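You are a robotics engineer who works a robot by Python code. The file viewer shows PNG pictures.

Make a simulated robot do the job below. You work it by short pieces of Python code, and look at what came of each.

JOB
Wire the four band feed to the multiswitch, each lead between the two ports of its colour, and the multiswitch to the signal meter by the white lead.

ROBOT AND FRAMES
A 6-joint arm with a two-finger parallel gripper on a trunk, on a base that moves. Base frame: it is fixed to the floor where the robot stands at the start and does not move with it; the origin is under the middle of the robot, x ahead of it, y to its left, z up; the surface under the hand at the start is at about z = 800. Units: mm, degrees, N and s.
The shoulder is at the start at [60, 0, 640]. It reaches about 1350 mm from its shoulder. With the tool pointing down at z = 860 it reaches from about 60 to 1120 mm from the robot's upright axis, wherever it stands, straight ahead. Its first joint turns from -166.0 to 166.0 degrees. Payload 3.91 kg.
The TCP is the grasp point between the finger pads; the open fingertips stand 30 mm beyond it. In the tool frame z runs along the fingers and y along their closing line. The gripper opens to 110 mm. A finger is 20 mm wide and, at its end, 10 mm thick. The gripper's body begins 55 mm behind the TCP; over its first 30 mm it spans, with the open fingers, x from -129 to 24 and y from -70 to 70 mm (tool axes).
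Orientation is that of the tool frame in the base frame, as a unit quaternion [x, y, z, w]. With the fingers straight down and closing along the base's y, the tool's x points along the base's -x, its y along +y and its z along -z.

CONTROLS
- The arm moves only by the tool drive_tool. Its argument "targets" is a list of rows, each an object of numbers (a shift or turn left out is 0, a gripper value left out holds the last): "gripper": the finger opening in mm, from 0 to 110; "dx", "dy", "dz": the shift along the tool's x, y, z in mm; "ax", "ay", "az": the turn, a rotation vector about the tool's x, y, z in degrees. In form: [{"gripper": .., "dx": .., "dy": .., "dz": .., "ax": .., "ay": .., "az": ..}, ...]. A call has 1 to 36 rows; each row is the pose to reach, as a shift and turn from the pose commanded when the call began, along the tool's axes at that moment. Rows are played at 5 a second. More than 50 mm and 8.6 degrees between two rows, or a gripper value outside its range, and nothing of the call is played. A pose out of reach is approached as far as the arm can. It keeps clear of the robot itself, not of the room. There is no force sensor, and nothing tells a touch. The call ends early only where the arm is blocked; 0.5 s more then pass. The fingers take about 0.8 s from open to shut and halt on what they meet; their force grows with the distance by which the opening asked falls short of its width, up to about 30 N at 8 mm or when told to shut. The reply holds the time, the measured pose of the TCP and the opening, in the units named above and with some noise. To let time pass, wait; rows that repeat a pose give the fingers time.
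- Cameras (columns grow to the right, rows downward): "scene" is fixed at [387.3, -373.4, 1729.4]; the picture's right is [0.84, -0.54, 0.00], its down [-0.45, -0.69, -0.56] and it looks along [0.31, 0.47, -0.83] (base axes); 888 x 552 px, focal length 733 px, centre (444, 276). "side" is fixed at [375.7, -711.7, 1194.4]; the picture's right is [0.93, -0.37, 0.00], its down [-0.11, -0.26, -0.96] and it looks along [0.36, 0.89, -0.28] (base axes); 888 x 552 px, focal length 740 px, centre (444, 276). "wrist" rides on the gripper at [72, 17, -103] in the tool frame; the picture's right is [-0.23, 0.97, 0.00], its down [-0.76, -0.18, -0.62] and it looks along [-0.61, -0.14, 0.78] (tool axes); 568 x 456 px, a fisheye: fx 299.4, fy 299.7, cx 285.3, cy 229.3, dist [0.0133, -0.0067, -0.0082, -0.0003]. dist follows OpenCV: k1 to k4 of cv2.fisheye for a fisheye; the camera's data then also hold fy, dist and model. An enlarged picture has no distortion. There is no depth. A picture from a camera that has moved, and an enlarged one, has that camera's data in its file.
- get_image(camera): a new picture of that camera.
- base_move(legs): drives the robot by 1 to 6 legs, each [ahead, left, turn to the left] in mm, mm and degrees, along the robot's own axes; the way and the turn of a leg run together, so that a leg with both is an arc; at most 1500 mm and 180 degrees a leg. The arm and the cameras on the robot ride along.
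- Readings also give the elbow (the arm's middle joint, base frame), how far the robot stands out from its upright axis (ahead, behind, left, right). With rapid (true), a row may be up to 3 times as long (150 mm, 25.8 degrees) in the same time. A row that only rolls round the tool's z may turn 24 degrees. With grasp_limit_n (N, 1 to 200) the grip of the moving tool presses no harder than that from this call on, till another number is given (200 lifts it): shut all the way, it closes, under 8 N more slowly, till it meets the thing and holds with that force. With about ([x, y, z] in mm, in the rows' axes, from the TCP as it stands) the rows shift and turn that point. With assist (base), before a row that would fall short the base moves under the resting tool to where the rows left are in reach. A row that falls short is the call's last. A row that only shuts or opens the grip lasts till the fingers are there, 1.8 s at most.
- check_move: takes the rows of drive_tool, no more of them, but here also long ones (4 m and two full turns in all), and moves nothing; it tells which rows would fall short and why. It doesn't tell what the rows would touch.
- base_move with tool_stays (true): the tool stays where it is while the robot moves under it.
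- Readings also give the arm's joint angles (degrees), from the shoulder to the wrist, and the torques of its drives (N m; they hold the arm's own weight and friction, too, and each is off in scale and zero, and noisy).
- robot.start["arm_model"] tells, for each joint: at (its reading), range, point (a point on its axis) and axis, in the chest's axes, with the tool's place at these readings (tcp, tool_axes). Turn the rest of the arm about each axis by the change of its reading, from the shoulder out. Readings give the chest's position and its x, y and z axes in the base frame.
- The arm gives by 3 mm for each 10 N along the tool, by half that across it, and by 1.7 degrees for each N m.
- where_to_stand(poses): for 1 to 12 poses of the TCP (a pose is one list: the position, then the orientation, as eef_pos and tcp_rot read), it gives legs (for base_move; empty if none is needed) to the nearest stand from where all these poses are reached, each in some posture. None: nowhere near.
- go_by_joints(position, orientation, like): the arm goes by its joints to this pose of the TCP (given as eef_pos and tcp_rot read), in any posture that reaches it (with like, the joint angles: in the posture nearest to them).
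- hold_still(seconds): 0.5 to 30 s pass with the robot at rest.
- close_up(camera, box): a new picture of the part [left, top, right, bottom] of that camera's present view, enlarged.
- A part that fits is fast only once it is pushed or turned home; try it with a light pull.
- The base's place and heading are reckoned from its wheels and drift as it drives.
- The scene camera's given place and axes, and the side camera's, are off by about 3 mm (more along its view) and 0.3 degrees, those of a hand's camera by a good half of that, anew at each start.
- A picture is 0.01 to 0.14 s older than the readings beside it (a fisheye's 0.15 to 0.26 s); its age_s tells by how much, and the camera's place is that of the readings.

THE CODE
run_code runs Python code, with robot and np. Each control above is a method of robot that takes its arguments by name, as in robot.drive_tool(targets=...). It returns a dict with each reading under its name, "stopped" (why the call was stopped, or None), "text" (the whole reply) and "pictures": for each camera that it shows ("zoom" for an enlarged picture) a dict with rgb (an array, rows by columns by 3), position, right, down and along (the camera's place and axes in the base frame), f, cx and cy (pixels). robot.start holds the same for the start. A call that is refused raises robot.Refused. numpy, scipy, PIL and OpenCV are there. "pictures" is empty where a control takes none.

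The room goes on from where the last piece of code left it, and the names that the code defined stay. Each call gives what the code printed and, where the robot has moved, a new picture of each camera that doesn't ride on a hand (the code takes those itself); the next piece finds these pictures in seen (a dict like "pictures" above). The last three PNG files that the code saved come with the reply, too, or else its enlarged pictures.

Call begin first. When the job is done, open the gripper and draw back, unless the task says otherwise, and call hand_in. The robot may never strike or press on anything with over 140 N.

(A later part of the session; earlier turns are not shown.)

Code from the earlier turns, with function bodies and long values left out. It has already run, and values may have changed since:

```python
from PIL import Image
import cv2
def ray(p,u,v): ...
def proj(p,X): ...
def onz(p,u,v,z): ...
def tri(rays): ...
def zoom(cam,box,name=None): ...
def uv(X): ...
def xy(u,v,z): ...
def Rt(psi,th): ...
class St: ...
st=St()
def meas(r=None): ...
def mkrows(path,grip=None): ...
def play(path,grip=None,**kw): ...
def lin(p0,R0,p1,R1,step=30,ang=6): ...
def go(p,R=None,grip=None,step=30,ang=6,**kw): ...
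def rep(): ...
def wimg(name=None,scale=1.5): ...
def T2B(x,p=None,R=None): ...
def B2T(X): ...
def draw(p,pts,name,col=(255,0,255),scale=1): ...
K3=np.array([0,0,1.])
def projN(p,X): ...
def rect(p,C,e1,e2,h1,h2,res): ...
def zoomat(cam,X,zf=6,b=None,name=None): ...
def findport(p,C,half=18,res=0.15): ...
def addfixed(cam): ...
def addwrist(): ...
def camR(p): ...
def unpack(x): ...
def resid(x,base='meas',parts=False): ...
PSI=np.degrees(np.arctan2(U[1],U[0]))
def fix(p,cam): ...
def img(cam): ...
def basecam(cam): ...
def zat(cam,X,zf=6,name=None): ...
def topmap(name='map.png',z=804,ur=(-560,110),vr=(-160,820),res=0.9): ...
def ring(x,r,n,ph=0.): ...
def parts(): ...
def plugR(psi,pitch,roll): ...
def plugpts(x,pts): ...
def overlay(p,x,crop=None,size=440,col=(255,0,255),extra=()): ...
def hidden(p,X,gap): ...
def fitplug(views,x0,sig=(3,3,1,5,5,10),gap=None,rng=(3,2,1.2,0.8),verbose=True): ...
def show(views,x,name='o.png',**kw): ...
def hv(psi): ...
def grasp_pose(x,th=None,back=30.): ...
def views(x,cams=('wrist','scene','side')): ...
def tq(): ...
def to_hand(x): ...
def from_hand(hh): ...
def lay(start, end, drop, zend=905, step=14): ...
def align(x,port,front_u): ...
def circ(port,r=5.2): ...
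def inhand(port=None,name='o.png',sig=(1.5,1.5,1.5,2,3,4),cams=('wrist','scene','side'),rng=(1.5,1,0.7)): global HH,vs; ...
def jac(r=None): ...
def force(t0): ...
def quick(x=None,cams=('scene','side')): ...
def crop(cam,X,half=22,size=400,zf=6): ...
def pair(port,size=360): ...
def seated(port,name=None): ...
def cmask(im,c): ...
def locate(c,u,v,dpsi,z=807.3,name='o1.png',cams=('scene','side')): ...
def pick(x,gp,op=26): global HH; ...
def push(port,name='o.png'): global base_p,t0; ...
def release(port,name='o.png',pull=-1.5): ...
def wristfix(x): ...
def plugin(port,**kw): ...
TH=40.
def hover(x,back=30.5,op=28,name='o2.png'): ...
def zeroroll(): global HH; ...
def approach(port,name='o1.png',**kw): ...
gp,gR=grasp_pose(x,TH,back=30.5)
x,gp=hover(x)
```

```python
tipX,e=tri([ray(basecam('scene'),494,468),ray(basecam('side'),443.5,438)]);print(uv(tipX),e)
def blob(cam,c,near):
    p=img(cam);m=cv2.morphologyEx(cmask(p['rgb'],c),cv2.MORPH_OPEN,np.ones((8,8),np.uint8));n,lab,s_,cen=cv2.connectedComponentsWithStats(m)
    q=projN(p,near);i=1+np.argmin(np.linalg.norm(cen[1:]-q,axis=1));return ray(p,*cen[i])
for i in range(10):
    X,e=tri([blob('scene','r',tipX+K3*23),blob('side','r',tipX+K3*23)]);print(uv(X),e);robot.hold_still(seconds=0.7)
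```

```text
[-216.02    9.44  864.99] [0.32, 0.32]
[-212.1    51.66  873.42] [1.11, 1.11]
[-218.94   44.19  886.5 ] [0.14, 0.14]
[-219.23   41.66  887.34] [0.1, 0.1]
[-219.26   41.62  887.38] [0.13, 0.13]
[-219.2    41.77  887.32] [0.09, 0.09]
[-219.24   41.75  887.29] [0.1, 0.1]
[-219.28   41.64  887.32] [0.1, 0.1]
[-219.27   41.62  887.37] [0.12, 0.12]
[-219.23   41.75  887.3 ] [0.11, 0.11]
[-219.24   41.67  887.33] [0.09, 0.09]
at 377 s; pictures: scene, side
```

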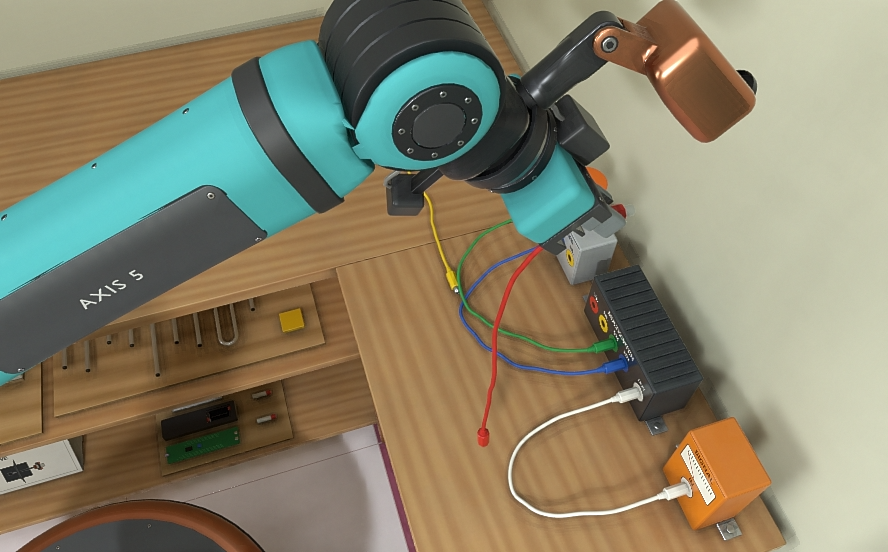

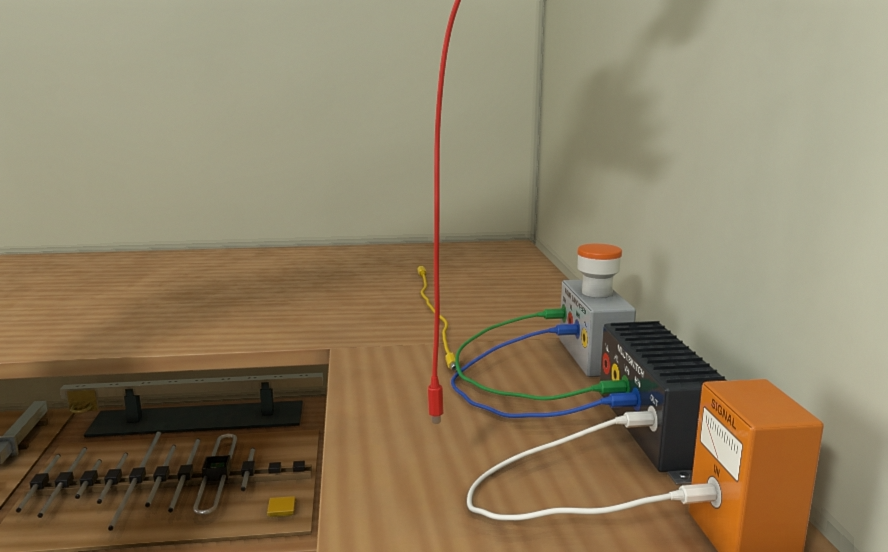

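```python
drop=440.7;offu=-64
lay((-232-offu,30),(-105,342),drop)
go(xy(-80,342,895),step=10);st.last=robot.hold_still(seconds=0.5);rep();zeroroll()
x=inhand('Fr','o.png',rng=(2.5,1.5,1,0.7))
p,R=align(x,'Fr',6);print('housing low point',uv(p+R.apply([-95,-30,-49.4])))
```

```text
t 391.7 uv [-79.75 343.23 894.  ] err [ 0.56  1.12 -1.  ] rot err [ 0.02  0.02 -0.12] gap 12.4 q [-15.2, 7.7, 0.0, 104.7, -33.4, 36.2, 52.1]
fit uv [-48.95 342.2  872.19] dpsi 0.45 pitch -0.91 roll -1.1 med res [(17, 0.06), (41, 0.09), (67, 0.1)]
tip rel port (u,v,z) [-39.75  -0.19  23.75] in hand [-9.13  0.2  37.43]
housing low point [ 13.8  312.19 970.15]
at 392 s; pictures: scene, side, o.png
```

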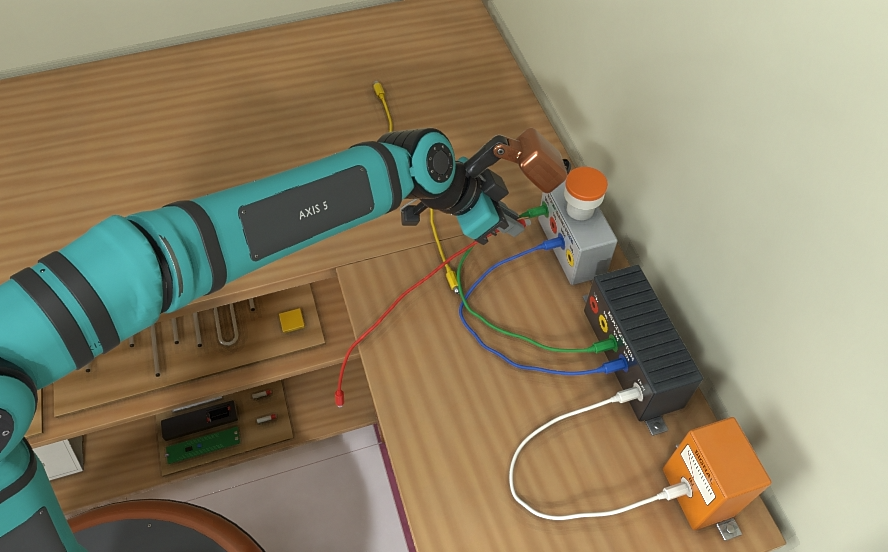

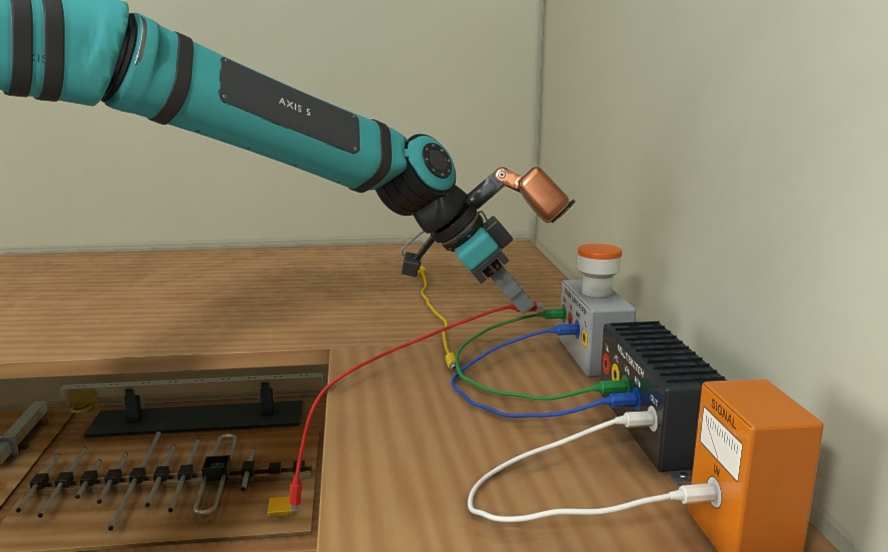

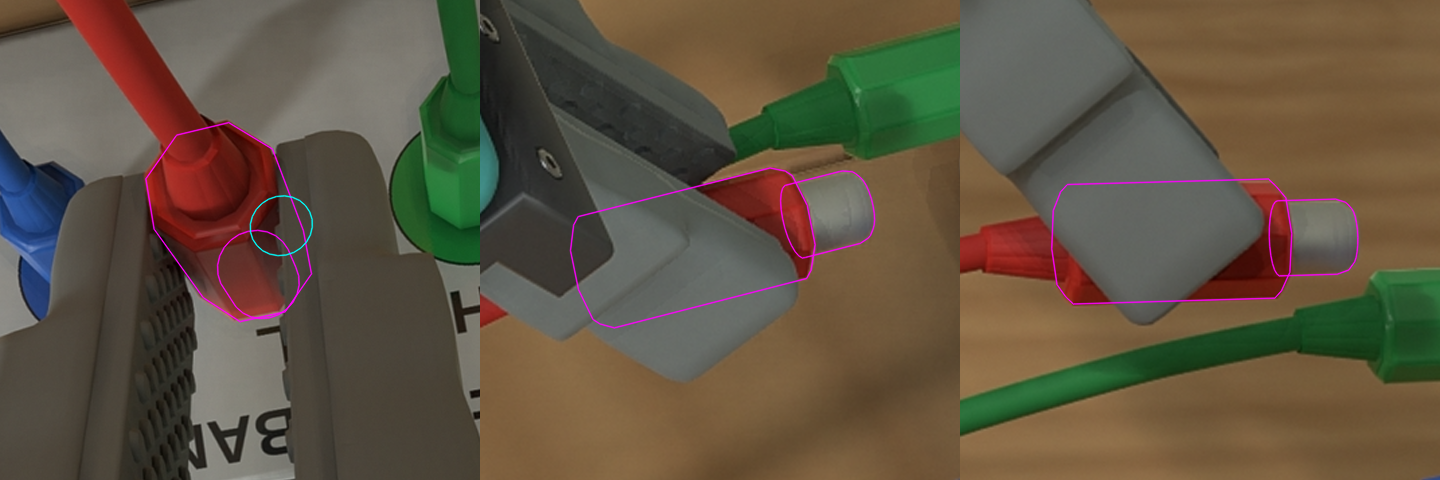

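```python
go(xy(-150,330,1000),step=10)
go(xy(-250,300,1130),step=10)
go(xy(-295,285,1200),step=10);robot.hold_still(seconds=1)
go(xy(-295,285,1305),step=8);st.last=robot.hold_still(seconds=2);rep()
```

```text
t 409.4 uv [-295.5   285.27 1305.8 ] err [-0.41  0.39  0.8 ] rot err [ 0.02  0.02 -0.12] gap 12.4 q [-22.7, -10.1, 0.0, 80.0, -23.9, 77.7, 36.2]
at 409 s; pictures: scene, side
```

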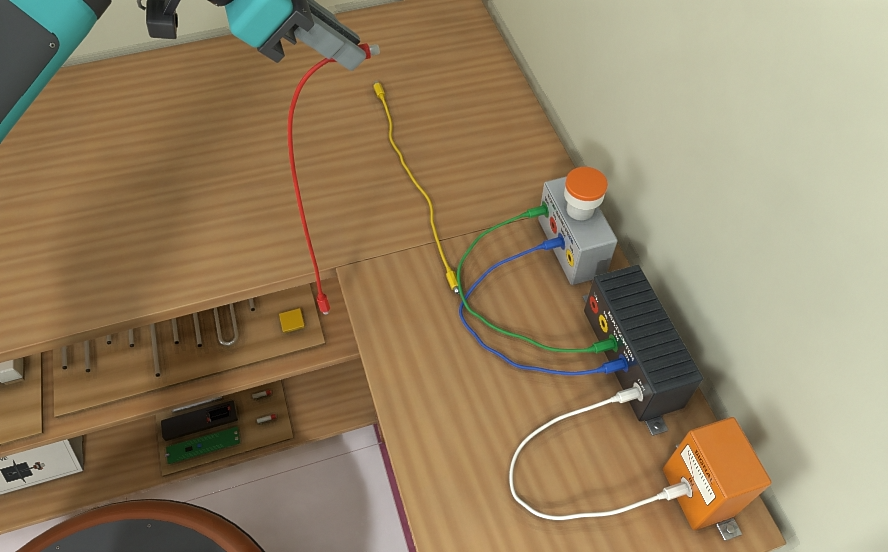

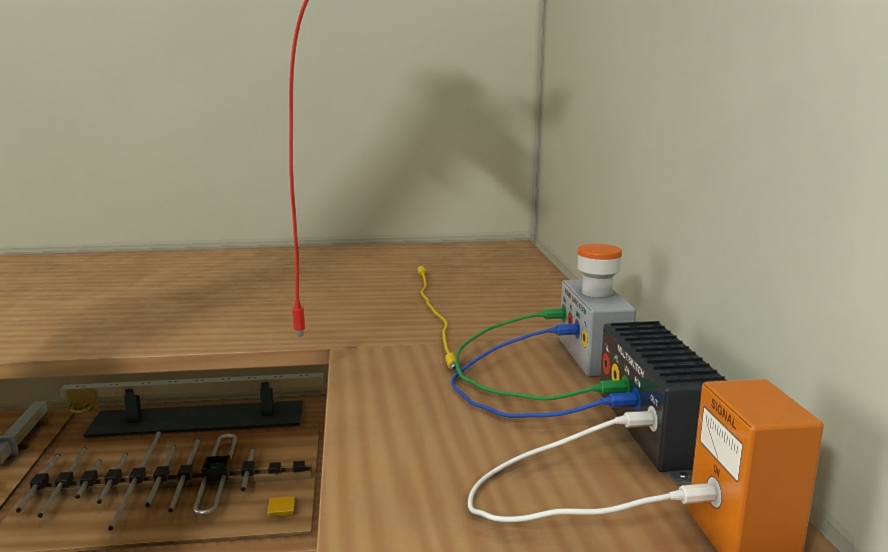

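```python
def smooth(p,n=30):
    p0=st.p.copy();s=np.linspace(0,1,n+1)[1:];s=10*s**3-15*s**4+6*s**5
    return play([(p0+(p-p0)*a,st.R) for a in s])
def snap():
    a=img('scene')['rgb'][130:552,300:640];b=img('side')['rgb'][130:552,290:630];return np.vstack([a,b])
def laypath(start,end,drop,zend=905,step=9):
    z0=800+drop+3;s=np.linspace(0,1,300);L=z0-800+0.;hh=L-(z0-zend)*s**1.5
    d=0.6*(L-hh)+0.4*np.sqrt(np.maximum(L*L-hh*hh,0));d/=d[-1]
    pts=np.array([xy(start[0]+(end[0]-start[0])*a,start[1]+(end[1]-start[1])*a,800+b) for a,b in zip(d,hh)])
    c=np.r_[0,np.cumsum(np.linalg.norm(np.diff(pts,axis=0),axis=1))];n=int(c[-1]/step)+1
    return [(np.array([np.interp(t,c,pts[:,i]) for i in range(3)]),st.R) for t in np.linspace(0,c[-1],n+1)]
start=(-215-offu,65);LP=laypath(start,(-95,342),drop);print(len(LP))
smooth(xy(*start,1290),34);robot.hold_still(seconds=5);smooth(LP[0][0],10);robot.hold_still(seconds=1)
sh=[snap()]
for a,b in[(1,6),(6,12),(12,20),(20,28)]:
    play(LP[a:b]);sh.append(snap())
Image.fromarray(np.hstack(sh)).save('o.png')
```

```text
52
at 435 s; pictures: scene, side, o.png
```

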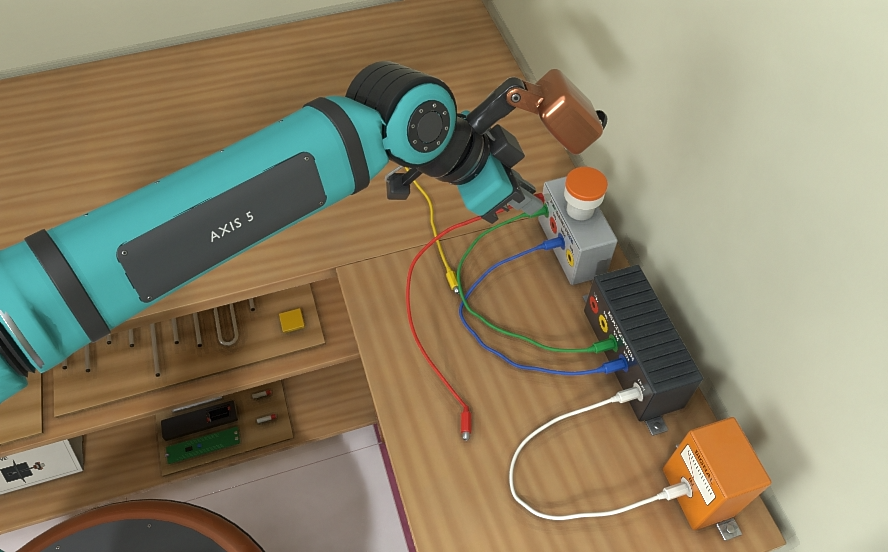

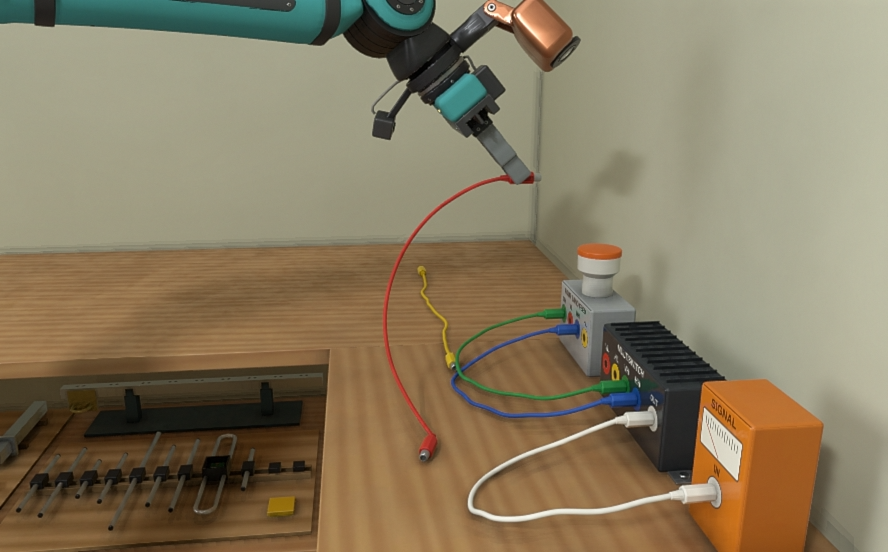

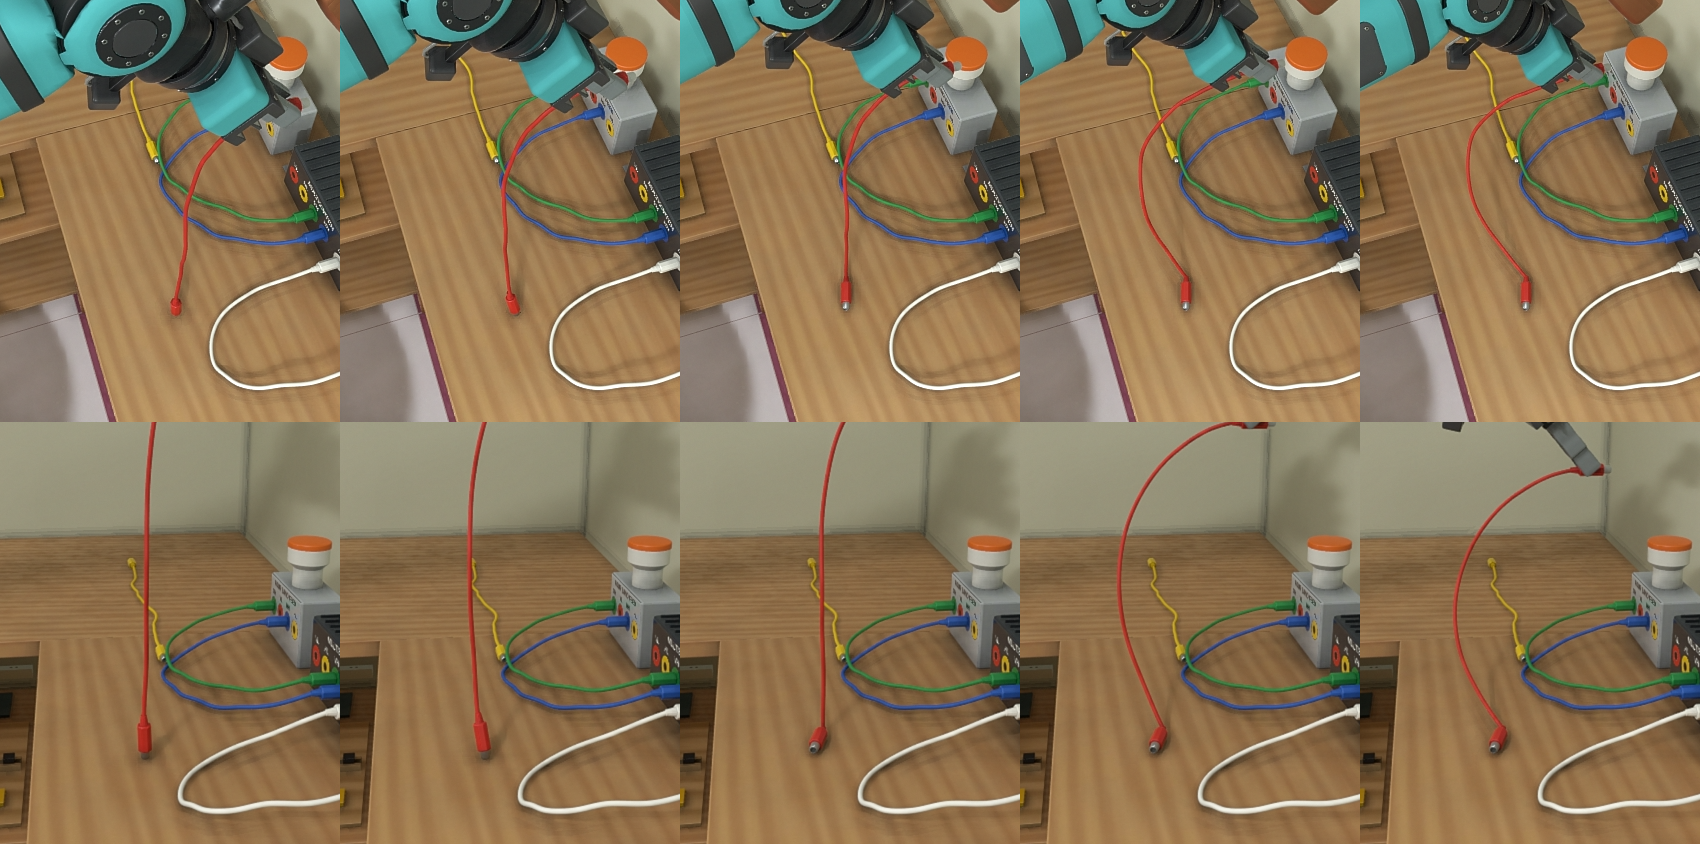

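```python
print(uv(st.p));sh=[]
for t in[(-90,330,1020),(-80,350,970),(-76,345,925),(-75,342,895)]:
    go(xy(*t),step=7);sh.append(snap())
Image.fromarray(np.hstack(sh)).save('o3.png');rep();zeroroll()
x=inhand('Fr','o.png',rng=(2.5,1.5,1,0.7))
```

```text
[-116.76  234.34 1086.7 ]
t 444.1 uv [-75.94 343.32 896.3 ] err [-0.57  1.52  1.3 ] rot err [ 0.02  0.02 -0.12] gap 12.4 q [-15.0, 8.1, 0.0, 104.1, -33.1, 36.4, 51.7]
fit uv [-44.19 343.02 874.01] dpsi -0.11 pitch -0.88 roll -0.9 med res [(16, 0.23), (40, 0.08), (62, 0.11)]
tip rel port (u,v,z) [-34.99   0.55  25.57] in hand [-10.11   1.02  35.88]
at 444 s; pictures: scene, side, o3.png, o.png
```

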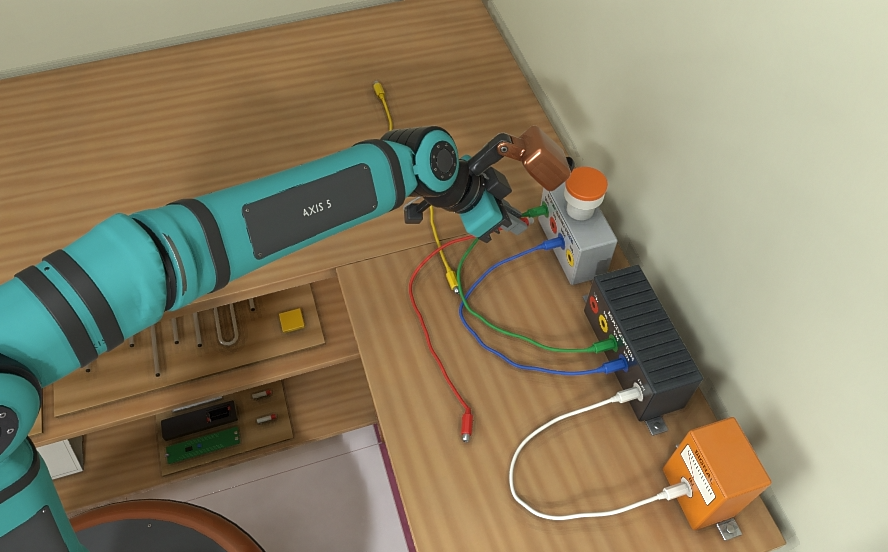

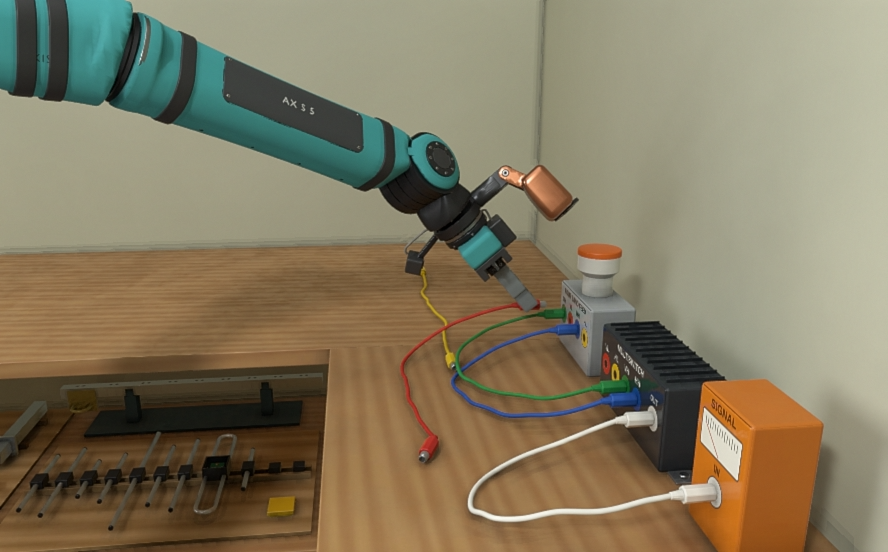

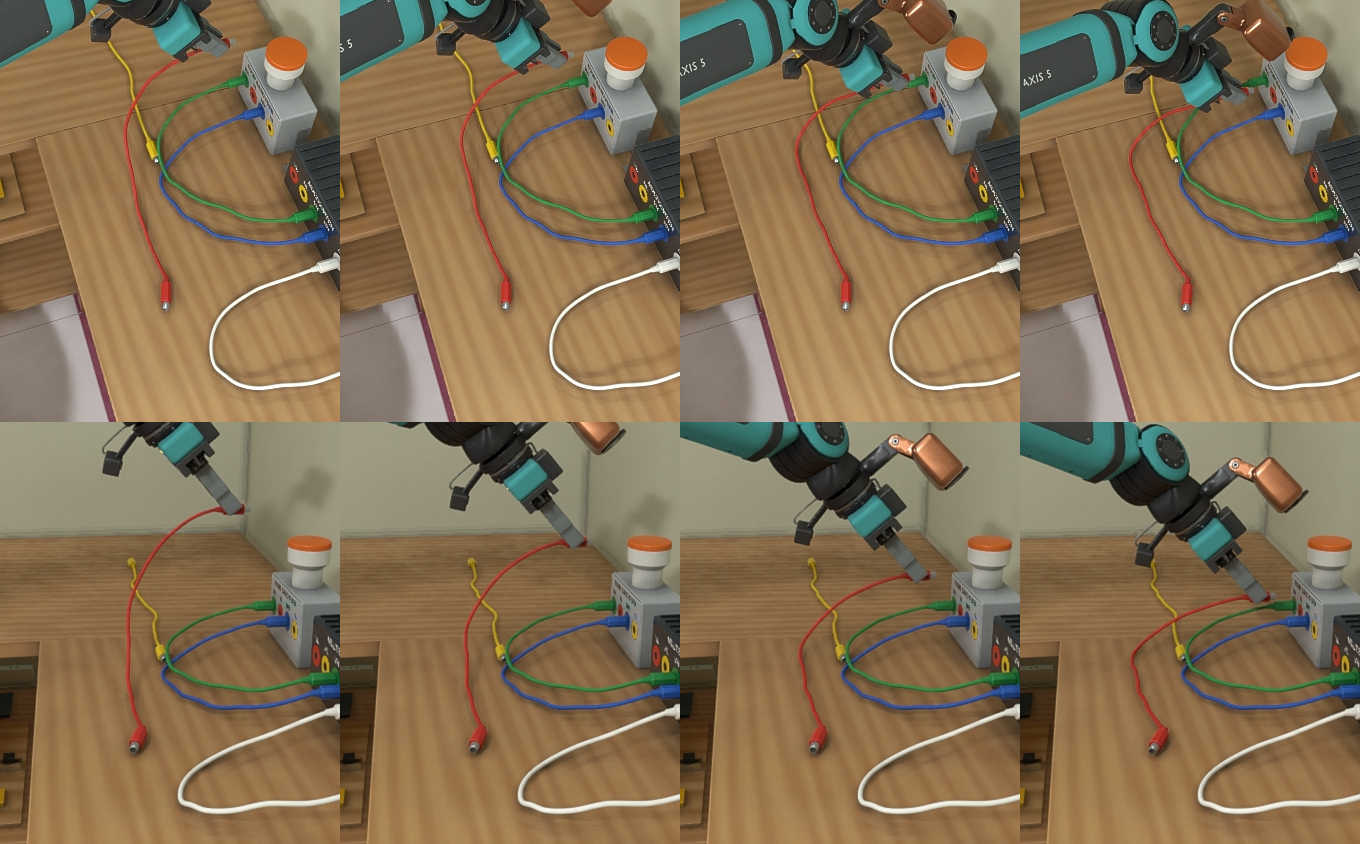

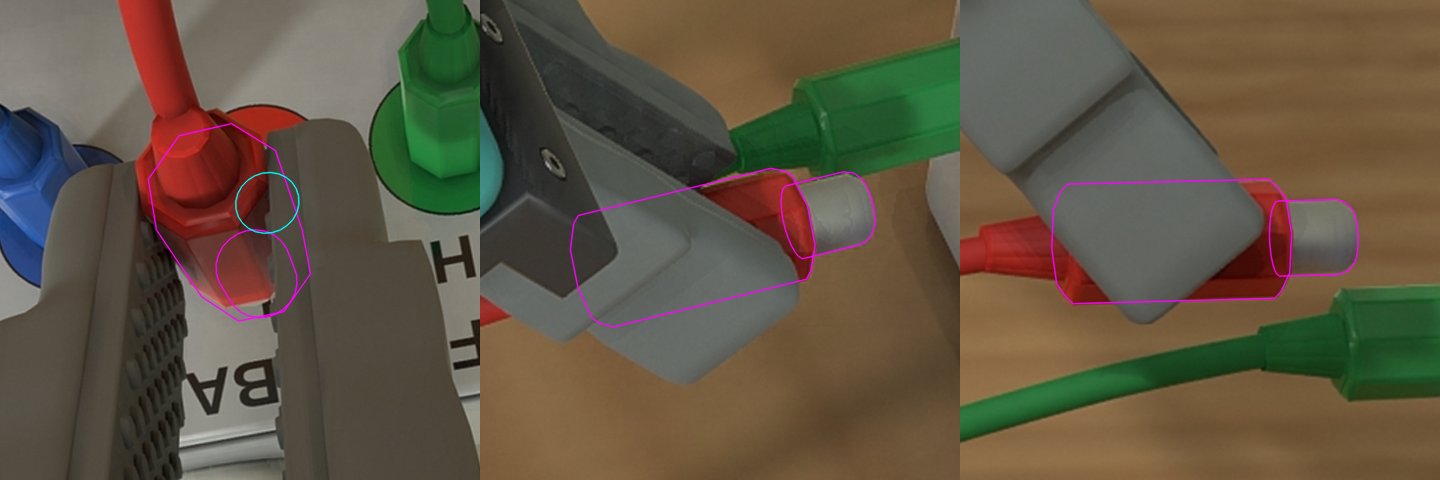

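```python
st.last=robot.hold_still(seconds=0.7);zeroroll();x=inhand('Fr','o3.png',rng=(2.5,1.5,1,0.7))
plugin('Fr',rng=(2.5,1.5,1,0.7))
```

```text
fit uv [-44.05 343.11 873.54] dpsi -0.81 pitch -0.74 roll -1.0 med res [(17, 0.1), (40, 0.08), (65, 0.1)]
tip rel port (u,v,z) [-34.85   0.52  25.12] in hand [-9.92  1.11 36.34]
fit uv [-17.43 341.79 848.02] dpsi 0.62 pitch 0.52 roll 0.4 med res [(16, 0.05), (38, 0.11), (62, 0.11)]
tip rel port (u,v,z) [-8.23 -0.56 -0.2 ] in hand [-9.4   0.45 36.26]
-8 F [-0.1   0.18 -1.2 ] meas [-0.32  0.39  0.78] 12.4
-5 F [ 4.39  0.21 -1.51] meas [-1.32  1.44  1.58] 12.4
-2 F [ 9.1  -0.41 -1.56] meas [-3.18 -0.11  0.38] 12.4
1 F [ 7.56 -0.1  -1.41] meas [-3.26  2.12  0.78] 12.4
3 F [12.15  2.22 -1.72] meas [-3.66  1.93  1.58] 12.4
4.5 F [17.23  1.93 -1.49] meas [-4.96  1.98  1.78] 12.4
6 F [20.47  0.75 -0.31] meas [-6.34  1.91  1.88] 12.4
at 454 s; pictures: scene, side, o3.png, o1.png, o.png
```

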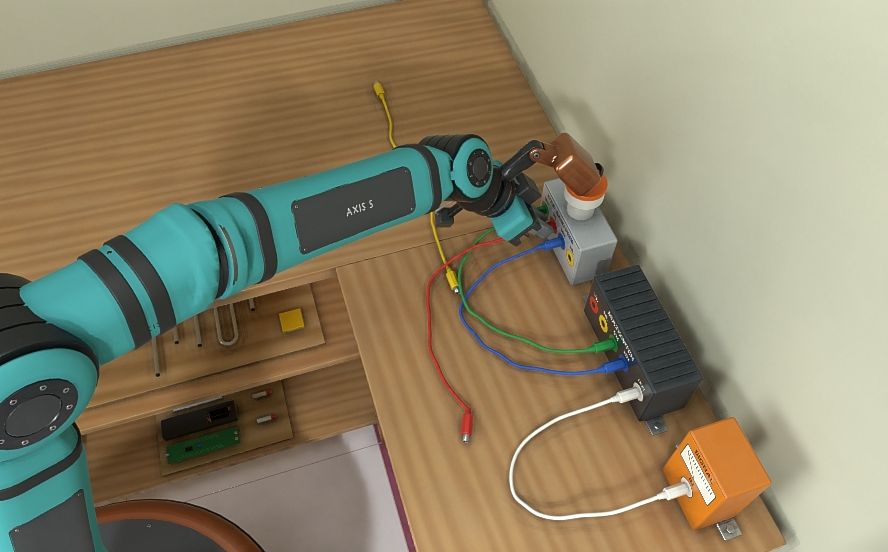

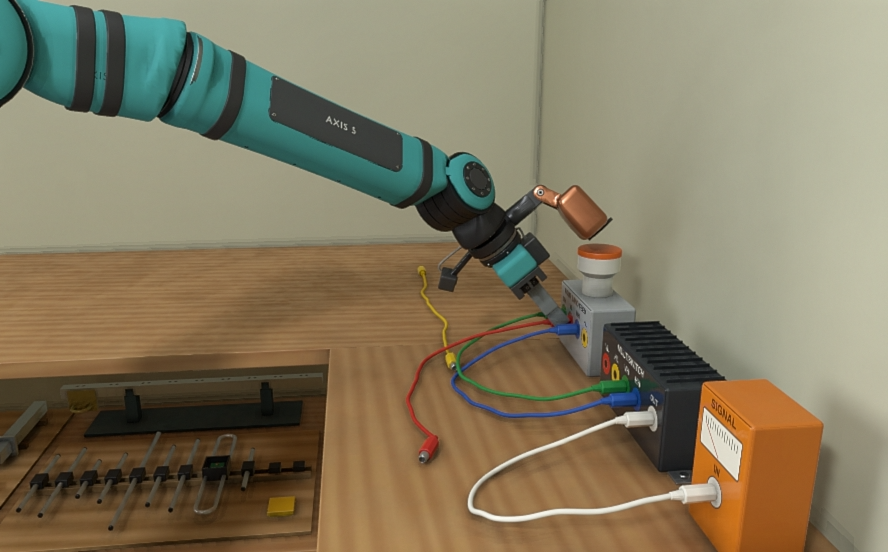

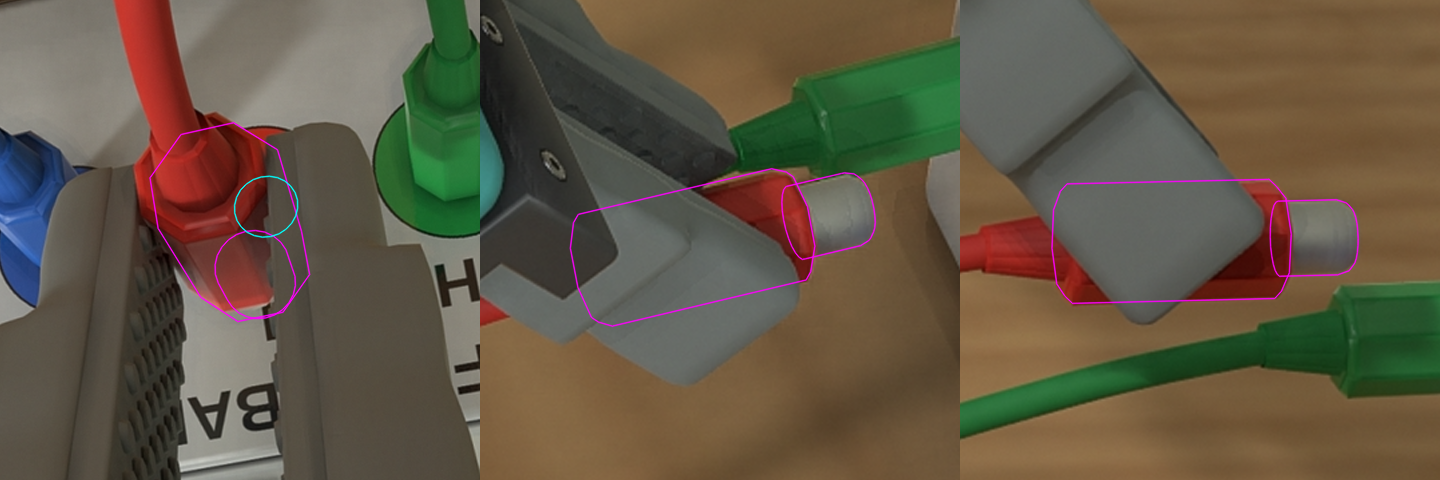

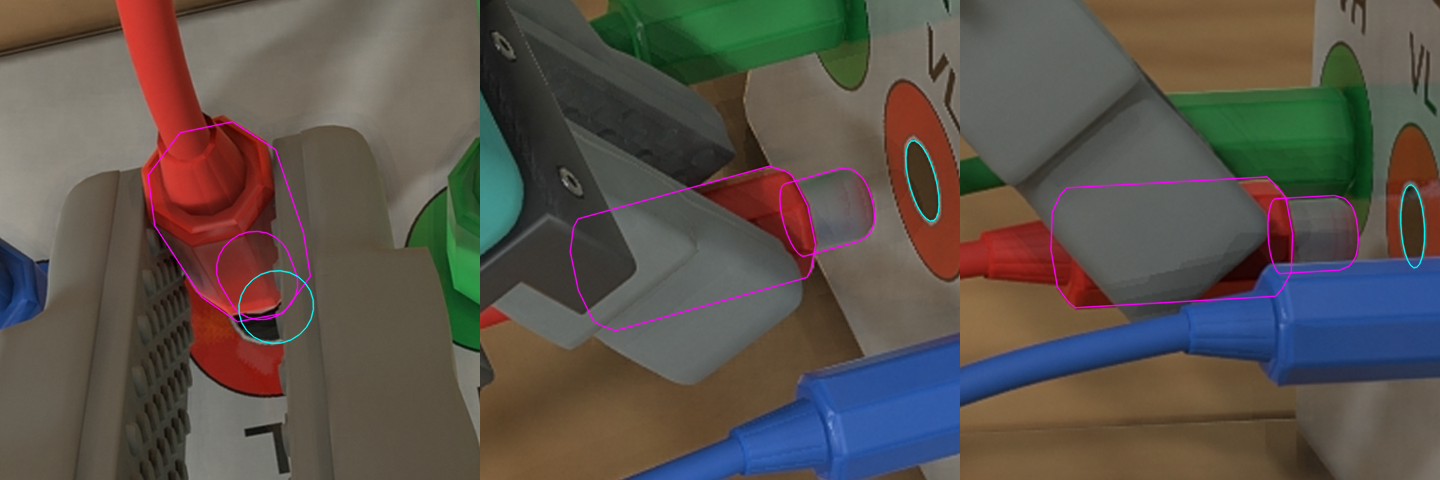

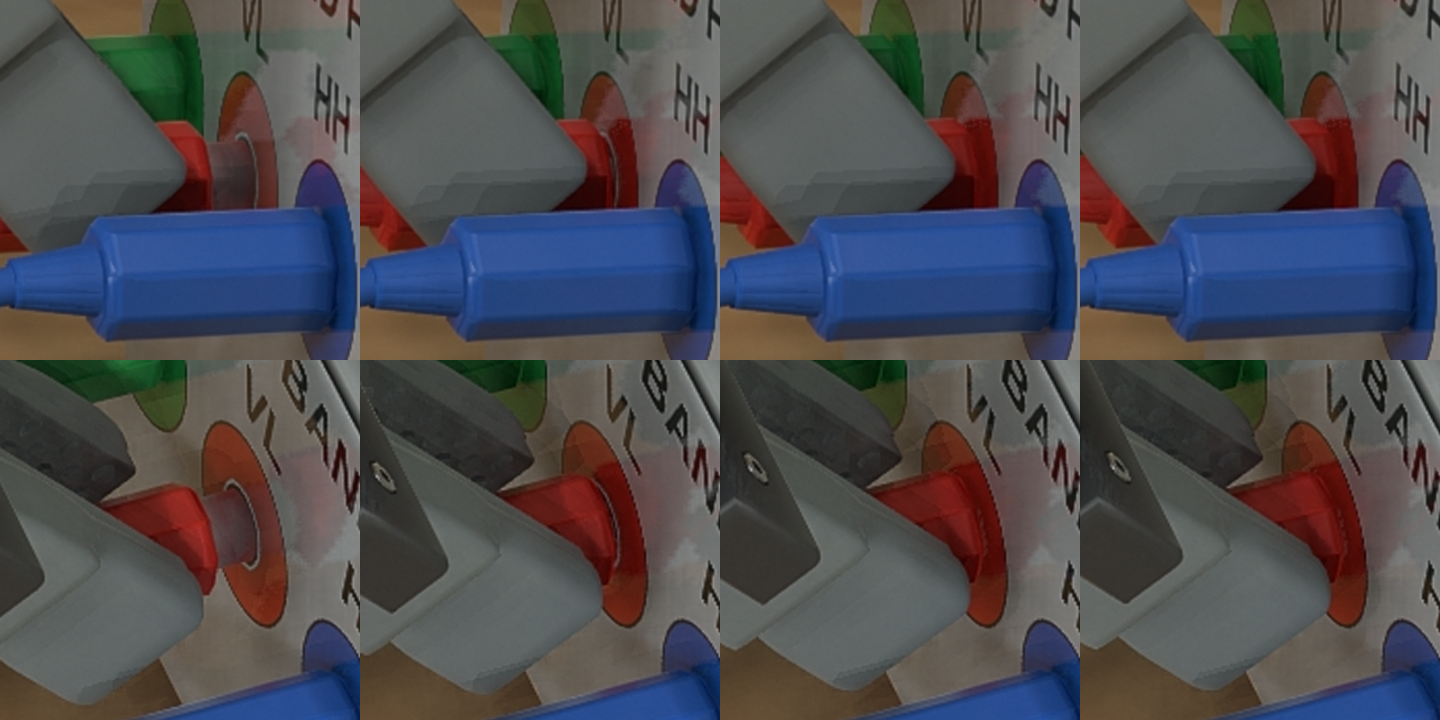

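```python
release('Fr','o3.png')
c0=uv(onz(basecam('scene'),466,424,807));print(c0)
x=locate('r',c0[0],c0[1],-108)
gp,gR=grasp_pose(x,TH,back=30.5)
print(robot.check_move(targets=mkrows([(xy(-200,200,980),Rt(PSI-50,TH)),(gp+[0,0,100],gR),(gp,gR)]))['text'])
```

```text
0.3 F [ 5.18 -0.97 -2.45] meas [-0.9   1.74  1.58] 12.4
-1.5 F [-3.29 -0.68 -1.94] meas [0.68 1.78 1.28] 12.4
4.5 F [14.12  1.65 -0.67] meas [-5.03  1.86  1.78] 12.4
0.7 F [ 4.15 -0.7  -1.85] meas [-1.33  1.83  1.58] 12.4
Fr front [-0.29 -0.52  0.55] yaw 0.7 pitch 0.4 roll -7.2
[-221.51   95.43  807.  ]
fit uv [-226.19   80.53  808.04] dpsi -112.96 pitch 0.84 roll -1.8 med res [(121, 0.05), (94, 0.13)]
every row is in reach
at 461 s; pictures: scene, side, o3.png, o1.png
```

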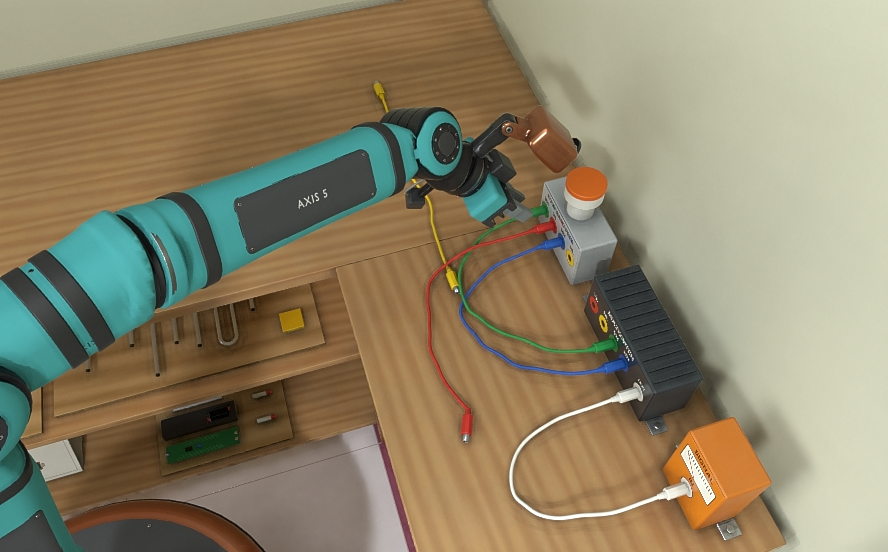

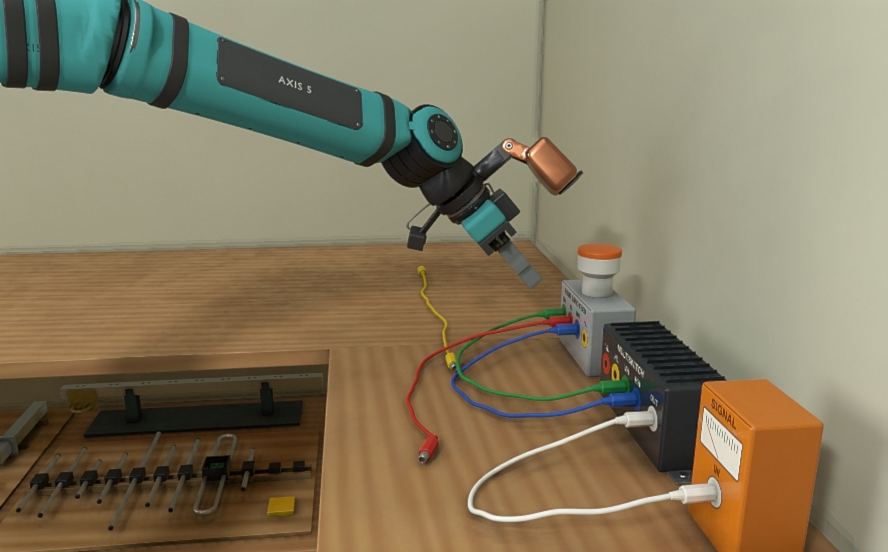

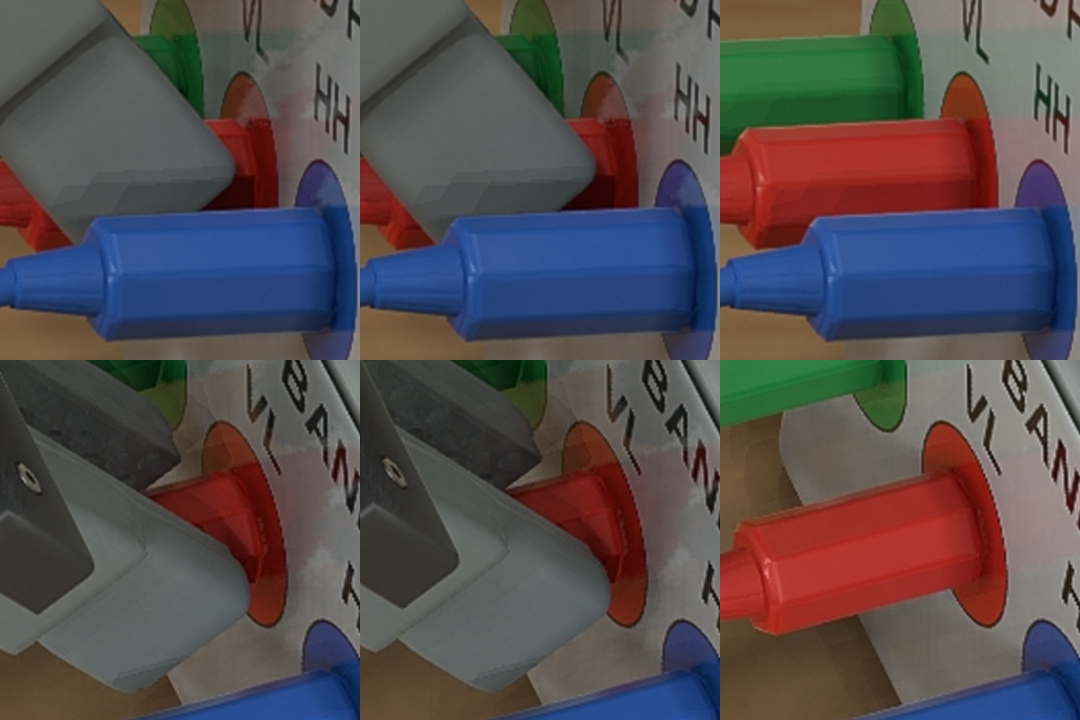

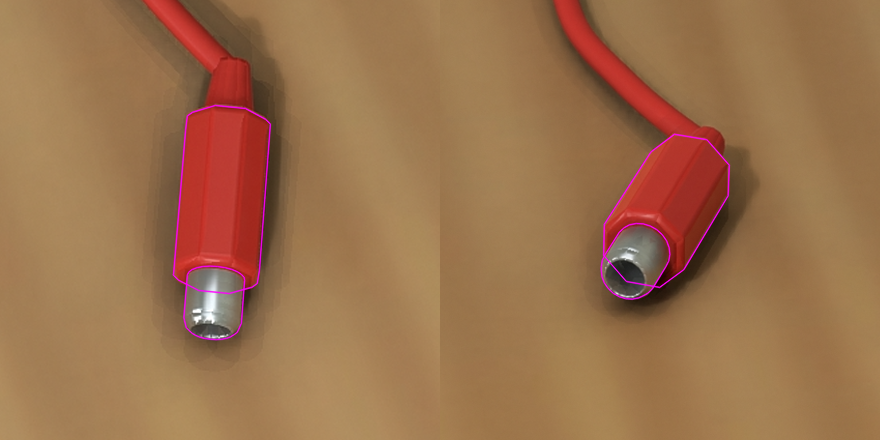

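```python
go(xy(-200,200,980),Rt(PSI-50,TH))
x,gp=hover(x)
pick(x,gp)
go(xy(-200,110,900),Rt(PSI-60,TH),step=10,ang=4)
go(xy(-160,140,930),Rt(PSI-10,TH),step=10,ang=4)
go(xy(-95,190,930),Rt(PSI,TH),step=10,ang=4)
go(xy(-75,193,895),step=10);st.last=robot.hold_still(seconds=0.5);rep();zeroroll()
x=inhand('Mr','o.png',rng=(2.5,1.5,1,0.7))
```

```text
fit uv [-225.89   80.15  806.63] dpsi -113.09 pitch -0.18 roll -4.9 med res [(88, 0.1)]
side shift 0.41929782945126487 dz -1.4095981507506394
t 471.4 uv [-212.75  109.83  830.4 ] err [1.48 1.04 0.19] rot err [-0.09 -0.07  0.07] gap 12.6 q [-4.3, 9.8, 0.0, 109.4, -28.5, 89.9, 139.9]
t 483.4 uv [-75.39 194.05 893.9 ] err [-0.11  1.12 -1.1 ] rot err [-0.23 -0.2  -0.2 ] gap 12.7 q [-2.5, 2.6, 0.0, 111.0, -23.6, 29.5, 34.4]
fit uv [-46.02 193.04 872.42] dpsi 0.22 pitch -0.39 roll -0.2 med res [(18, 0.1), (37, 0.1), (61, 0.05)]
tip rel port (u,v,z) [-36.82  -0.36  24.06] in hand [-7.69  0.04 35.93]
at 483 s; pictures: scene, side, o2.png, o.png
```

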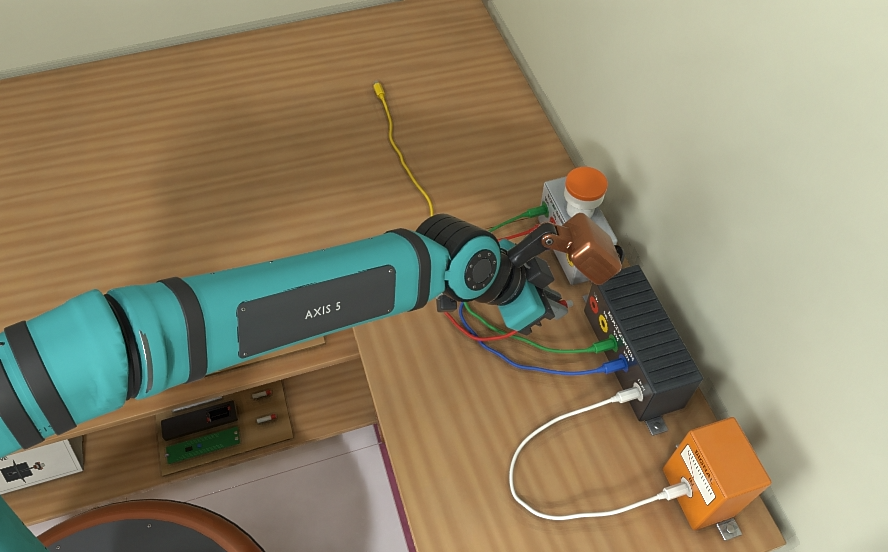

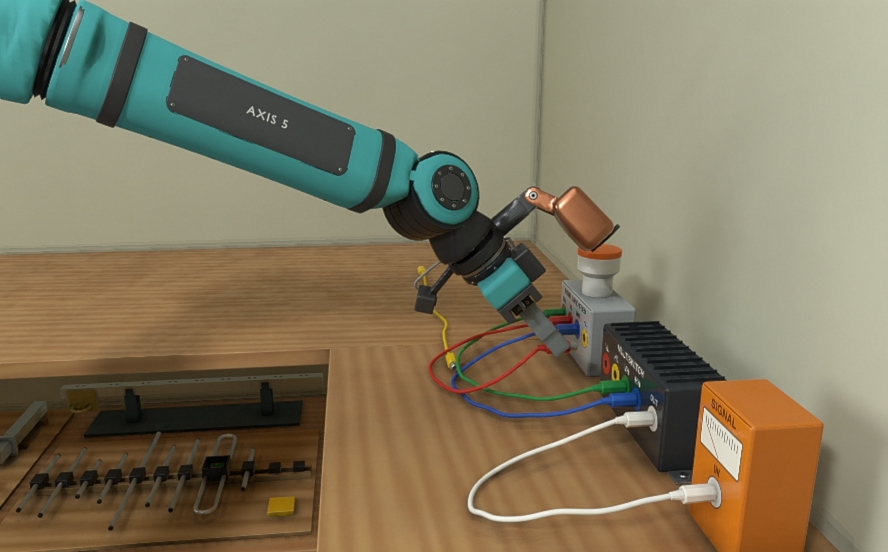

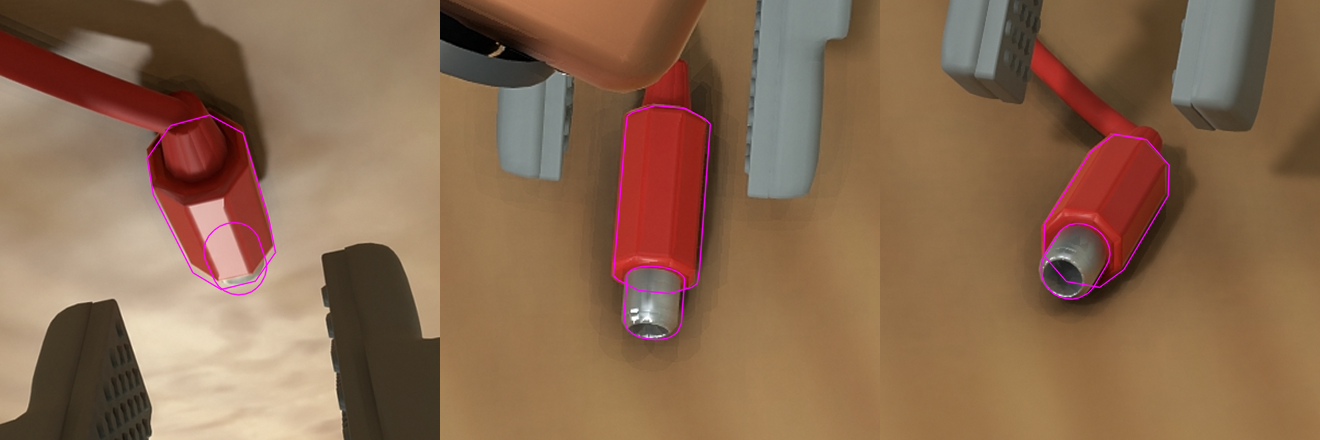

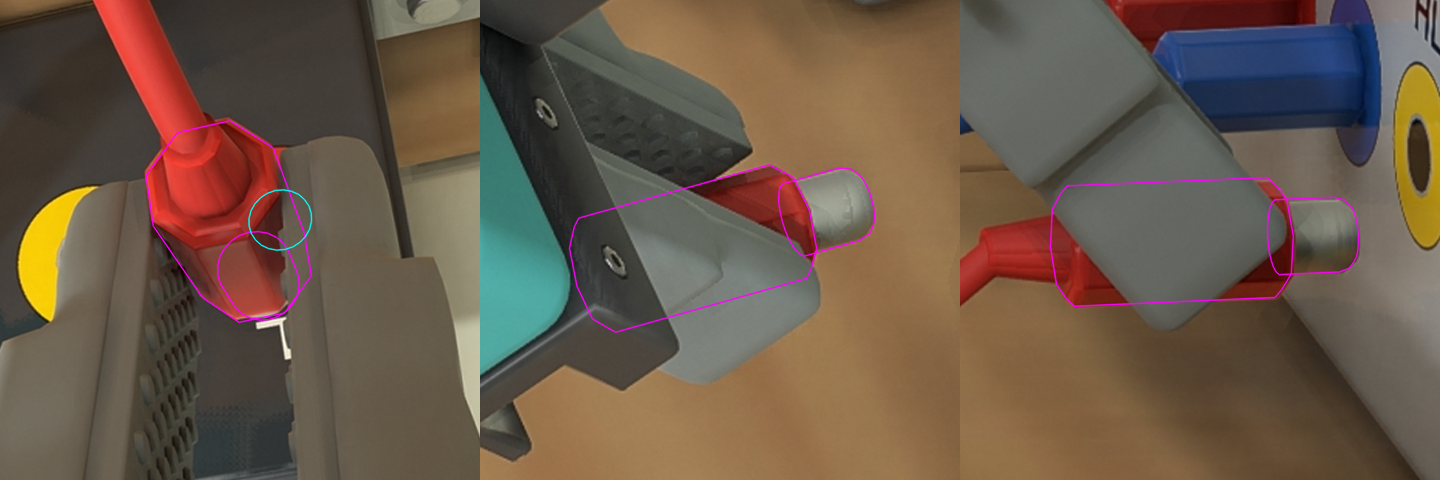

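```python
plugin('Mr')
```

```text
fit uv [-16.8  192.93 847.78] dpsi -0.88 pitch 0.24 roll -0.3 med res [(17, 0.07), (38, 0.06), (62, 0.05)]
tip rel port (u,v,z) [-7.6  -0.64 -0.48] in hand [-7.5  -0.46 36.46]
-8 F [ 1.31 -0.46 -1.08] meas [-1.57  0.39 -0.03] 12.6
-5 F [ 3.99  1.14 -1.35] meas [-3.46 -0.66  0.97] 12.6
-2 F [7.73 2.72 2.86] meas [-2.73 -0.28  0.67] 12.6
1 F [6.85 4.27 0.17] meas [-2.54  0.17 -1.33] 12.6
3 F [9.61 3.43 0.15] meas [-3.04  0.36  0.17] 12.6
4.5 F [12.    4.46  0.45] meas [-4.56  0.46  0.17] 12.6
6 F [18.36  3.11  0.59] meas [-5.97  0.49  0.27] 12.6
at 492 s; pictures: scene, side, o1.png, o.png
```

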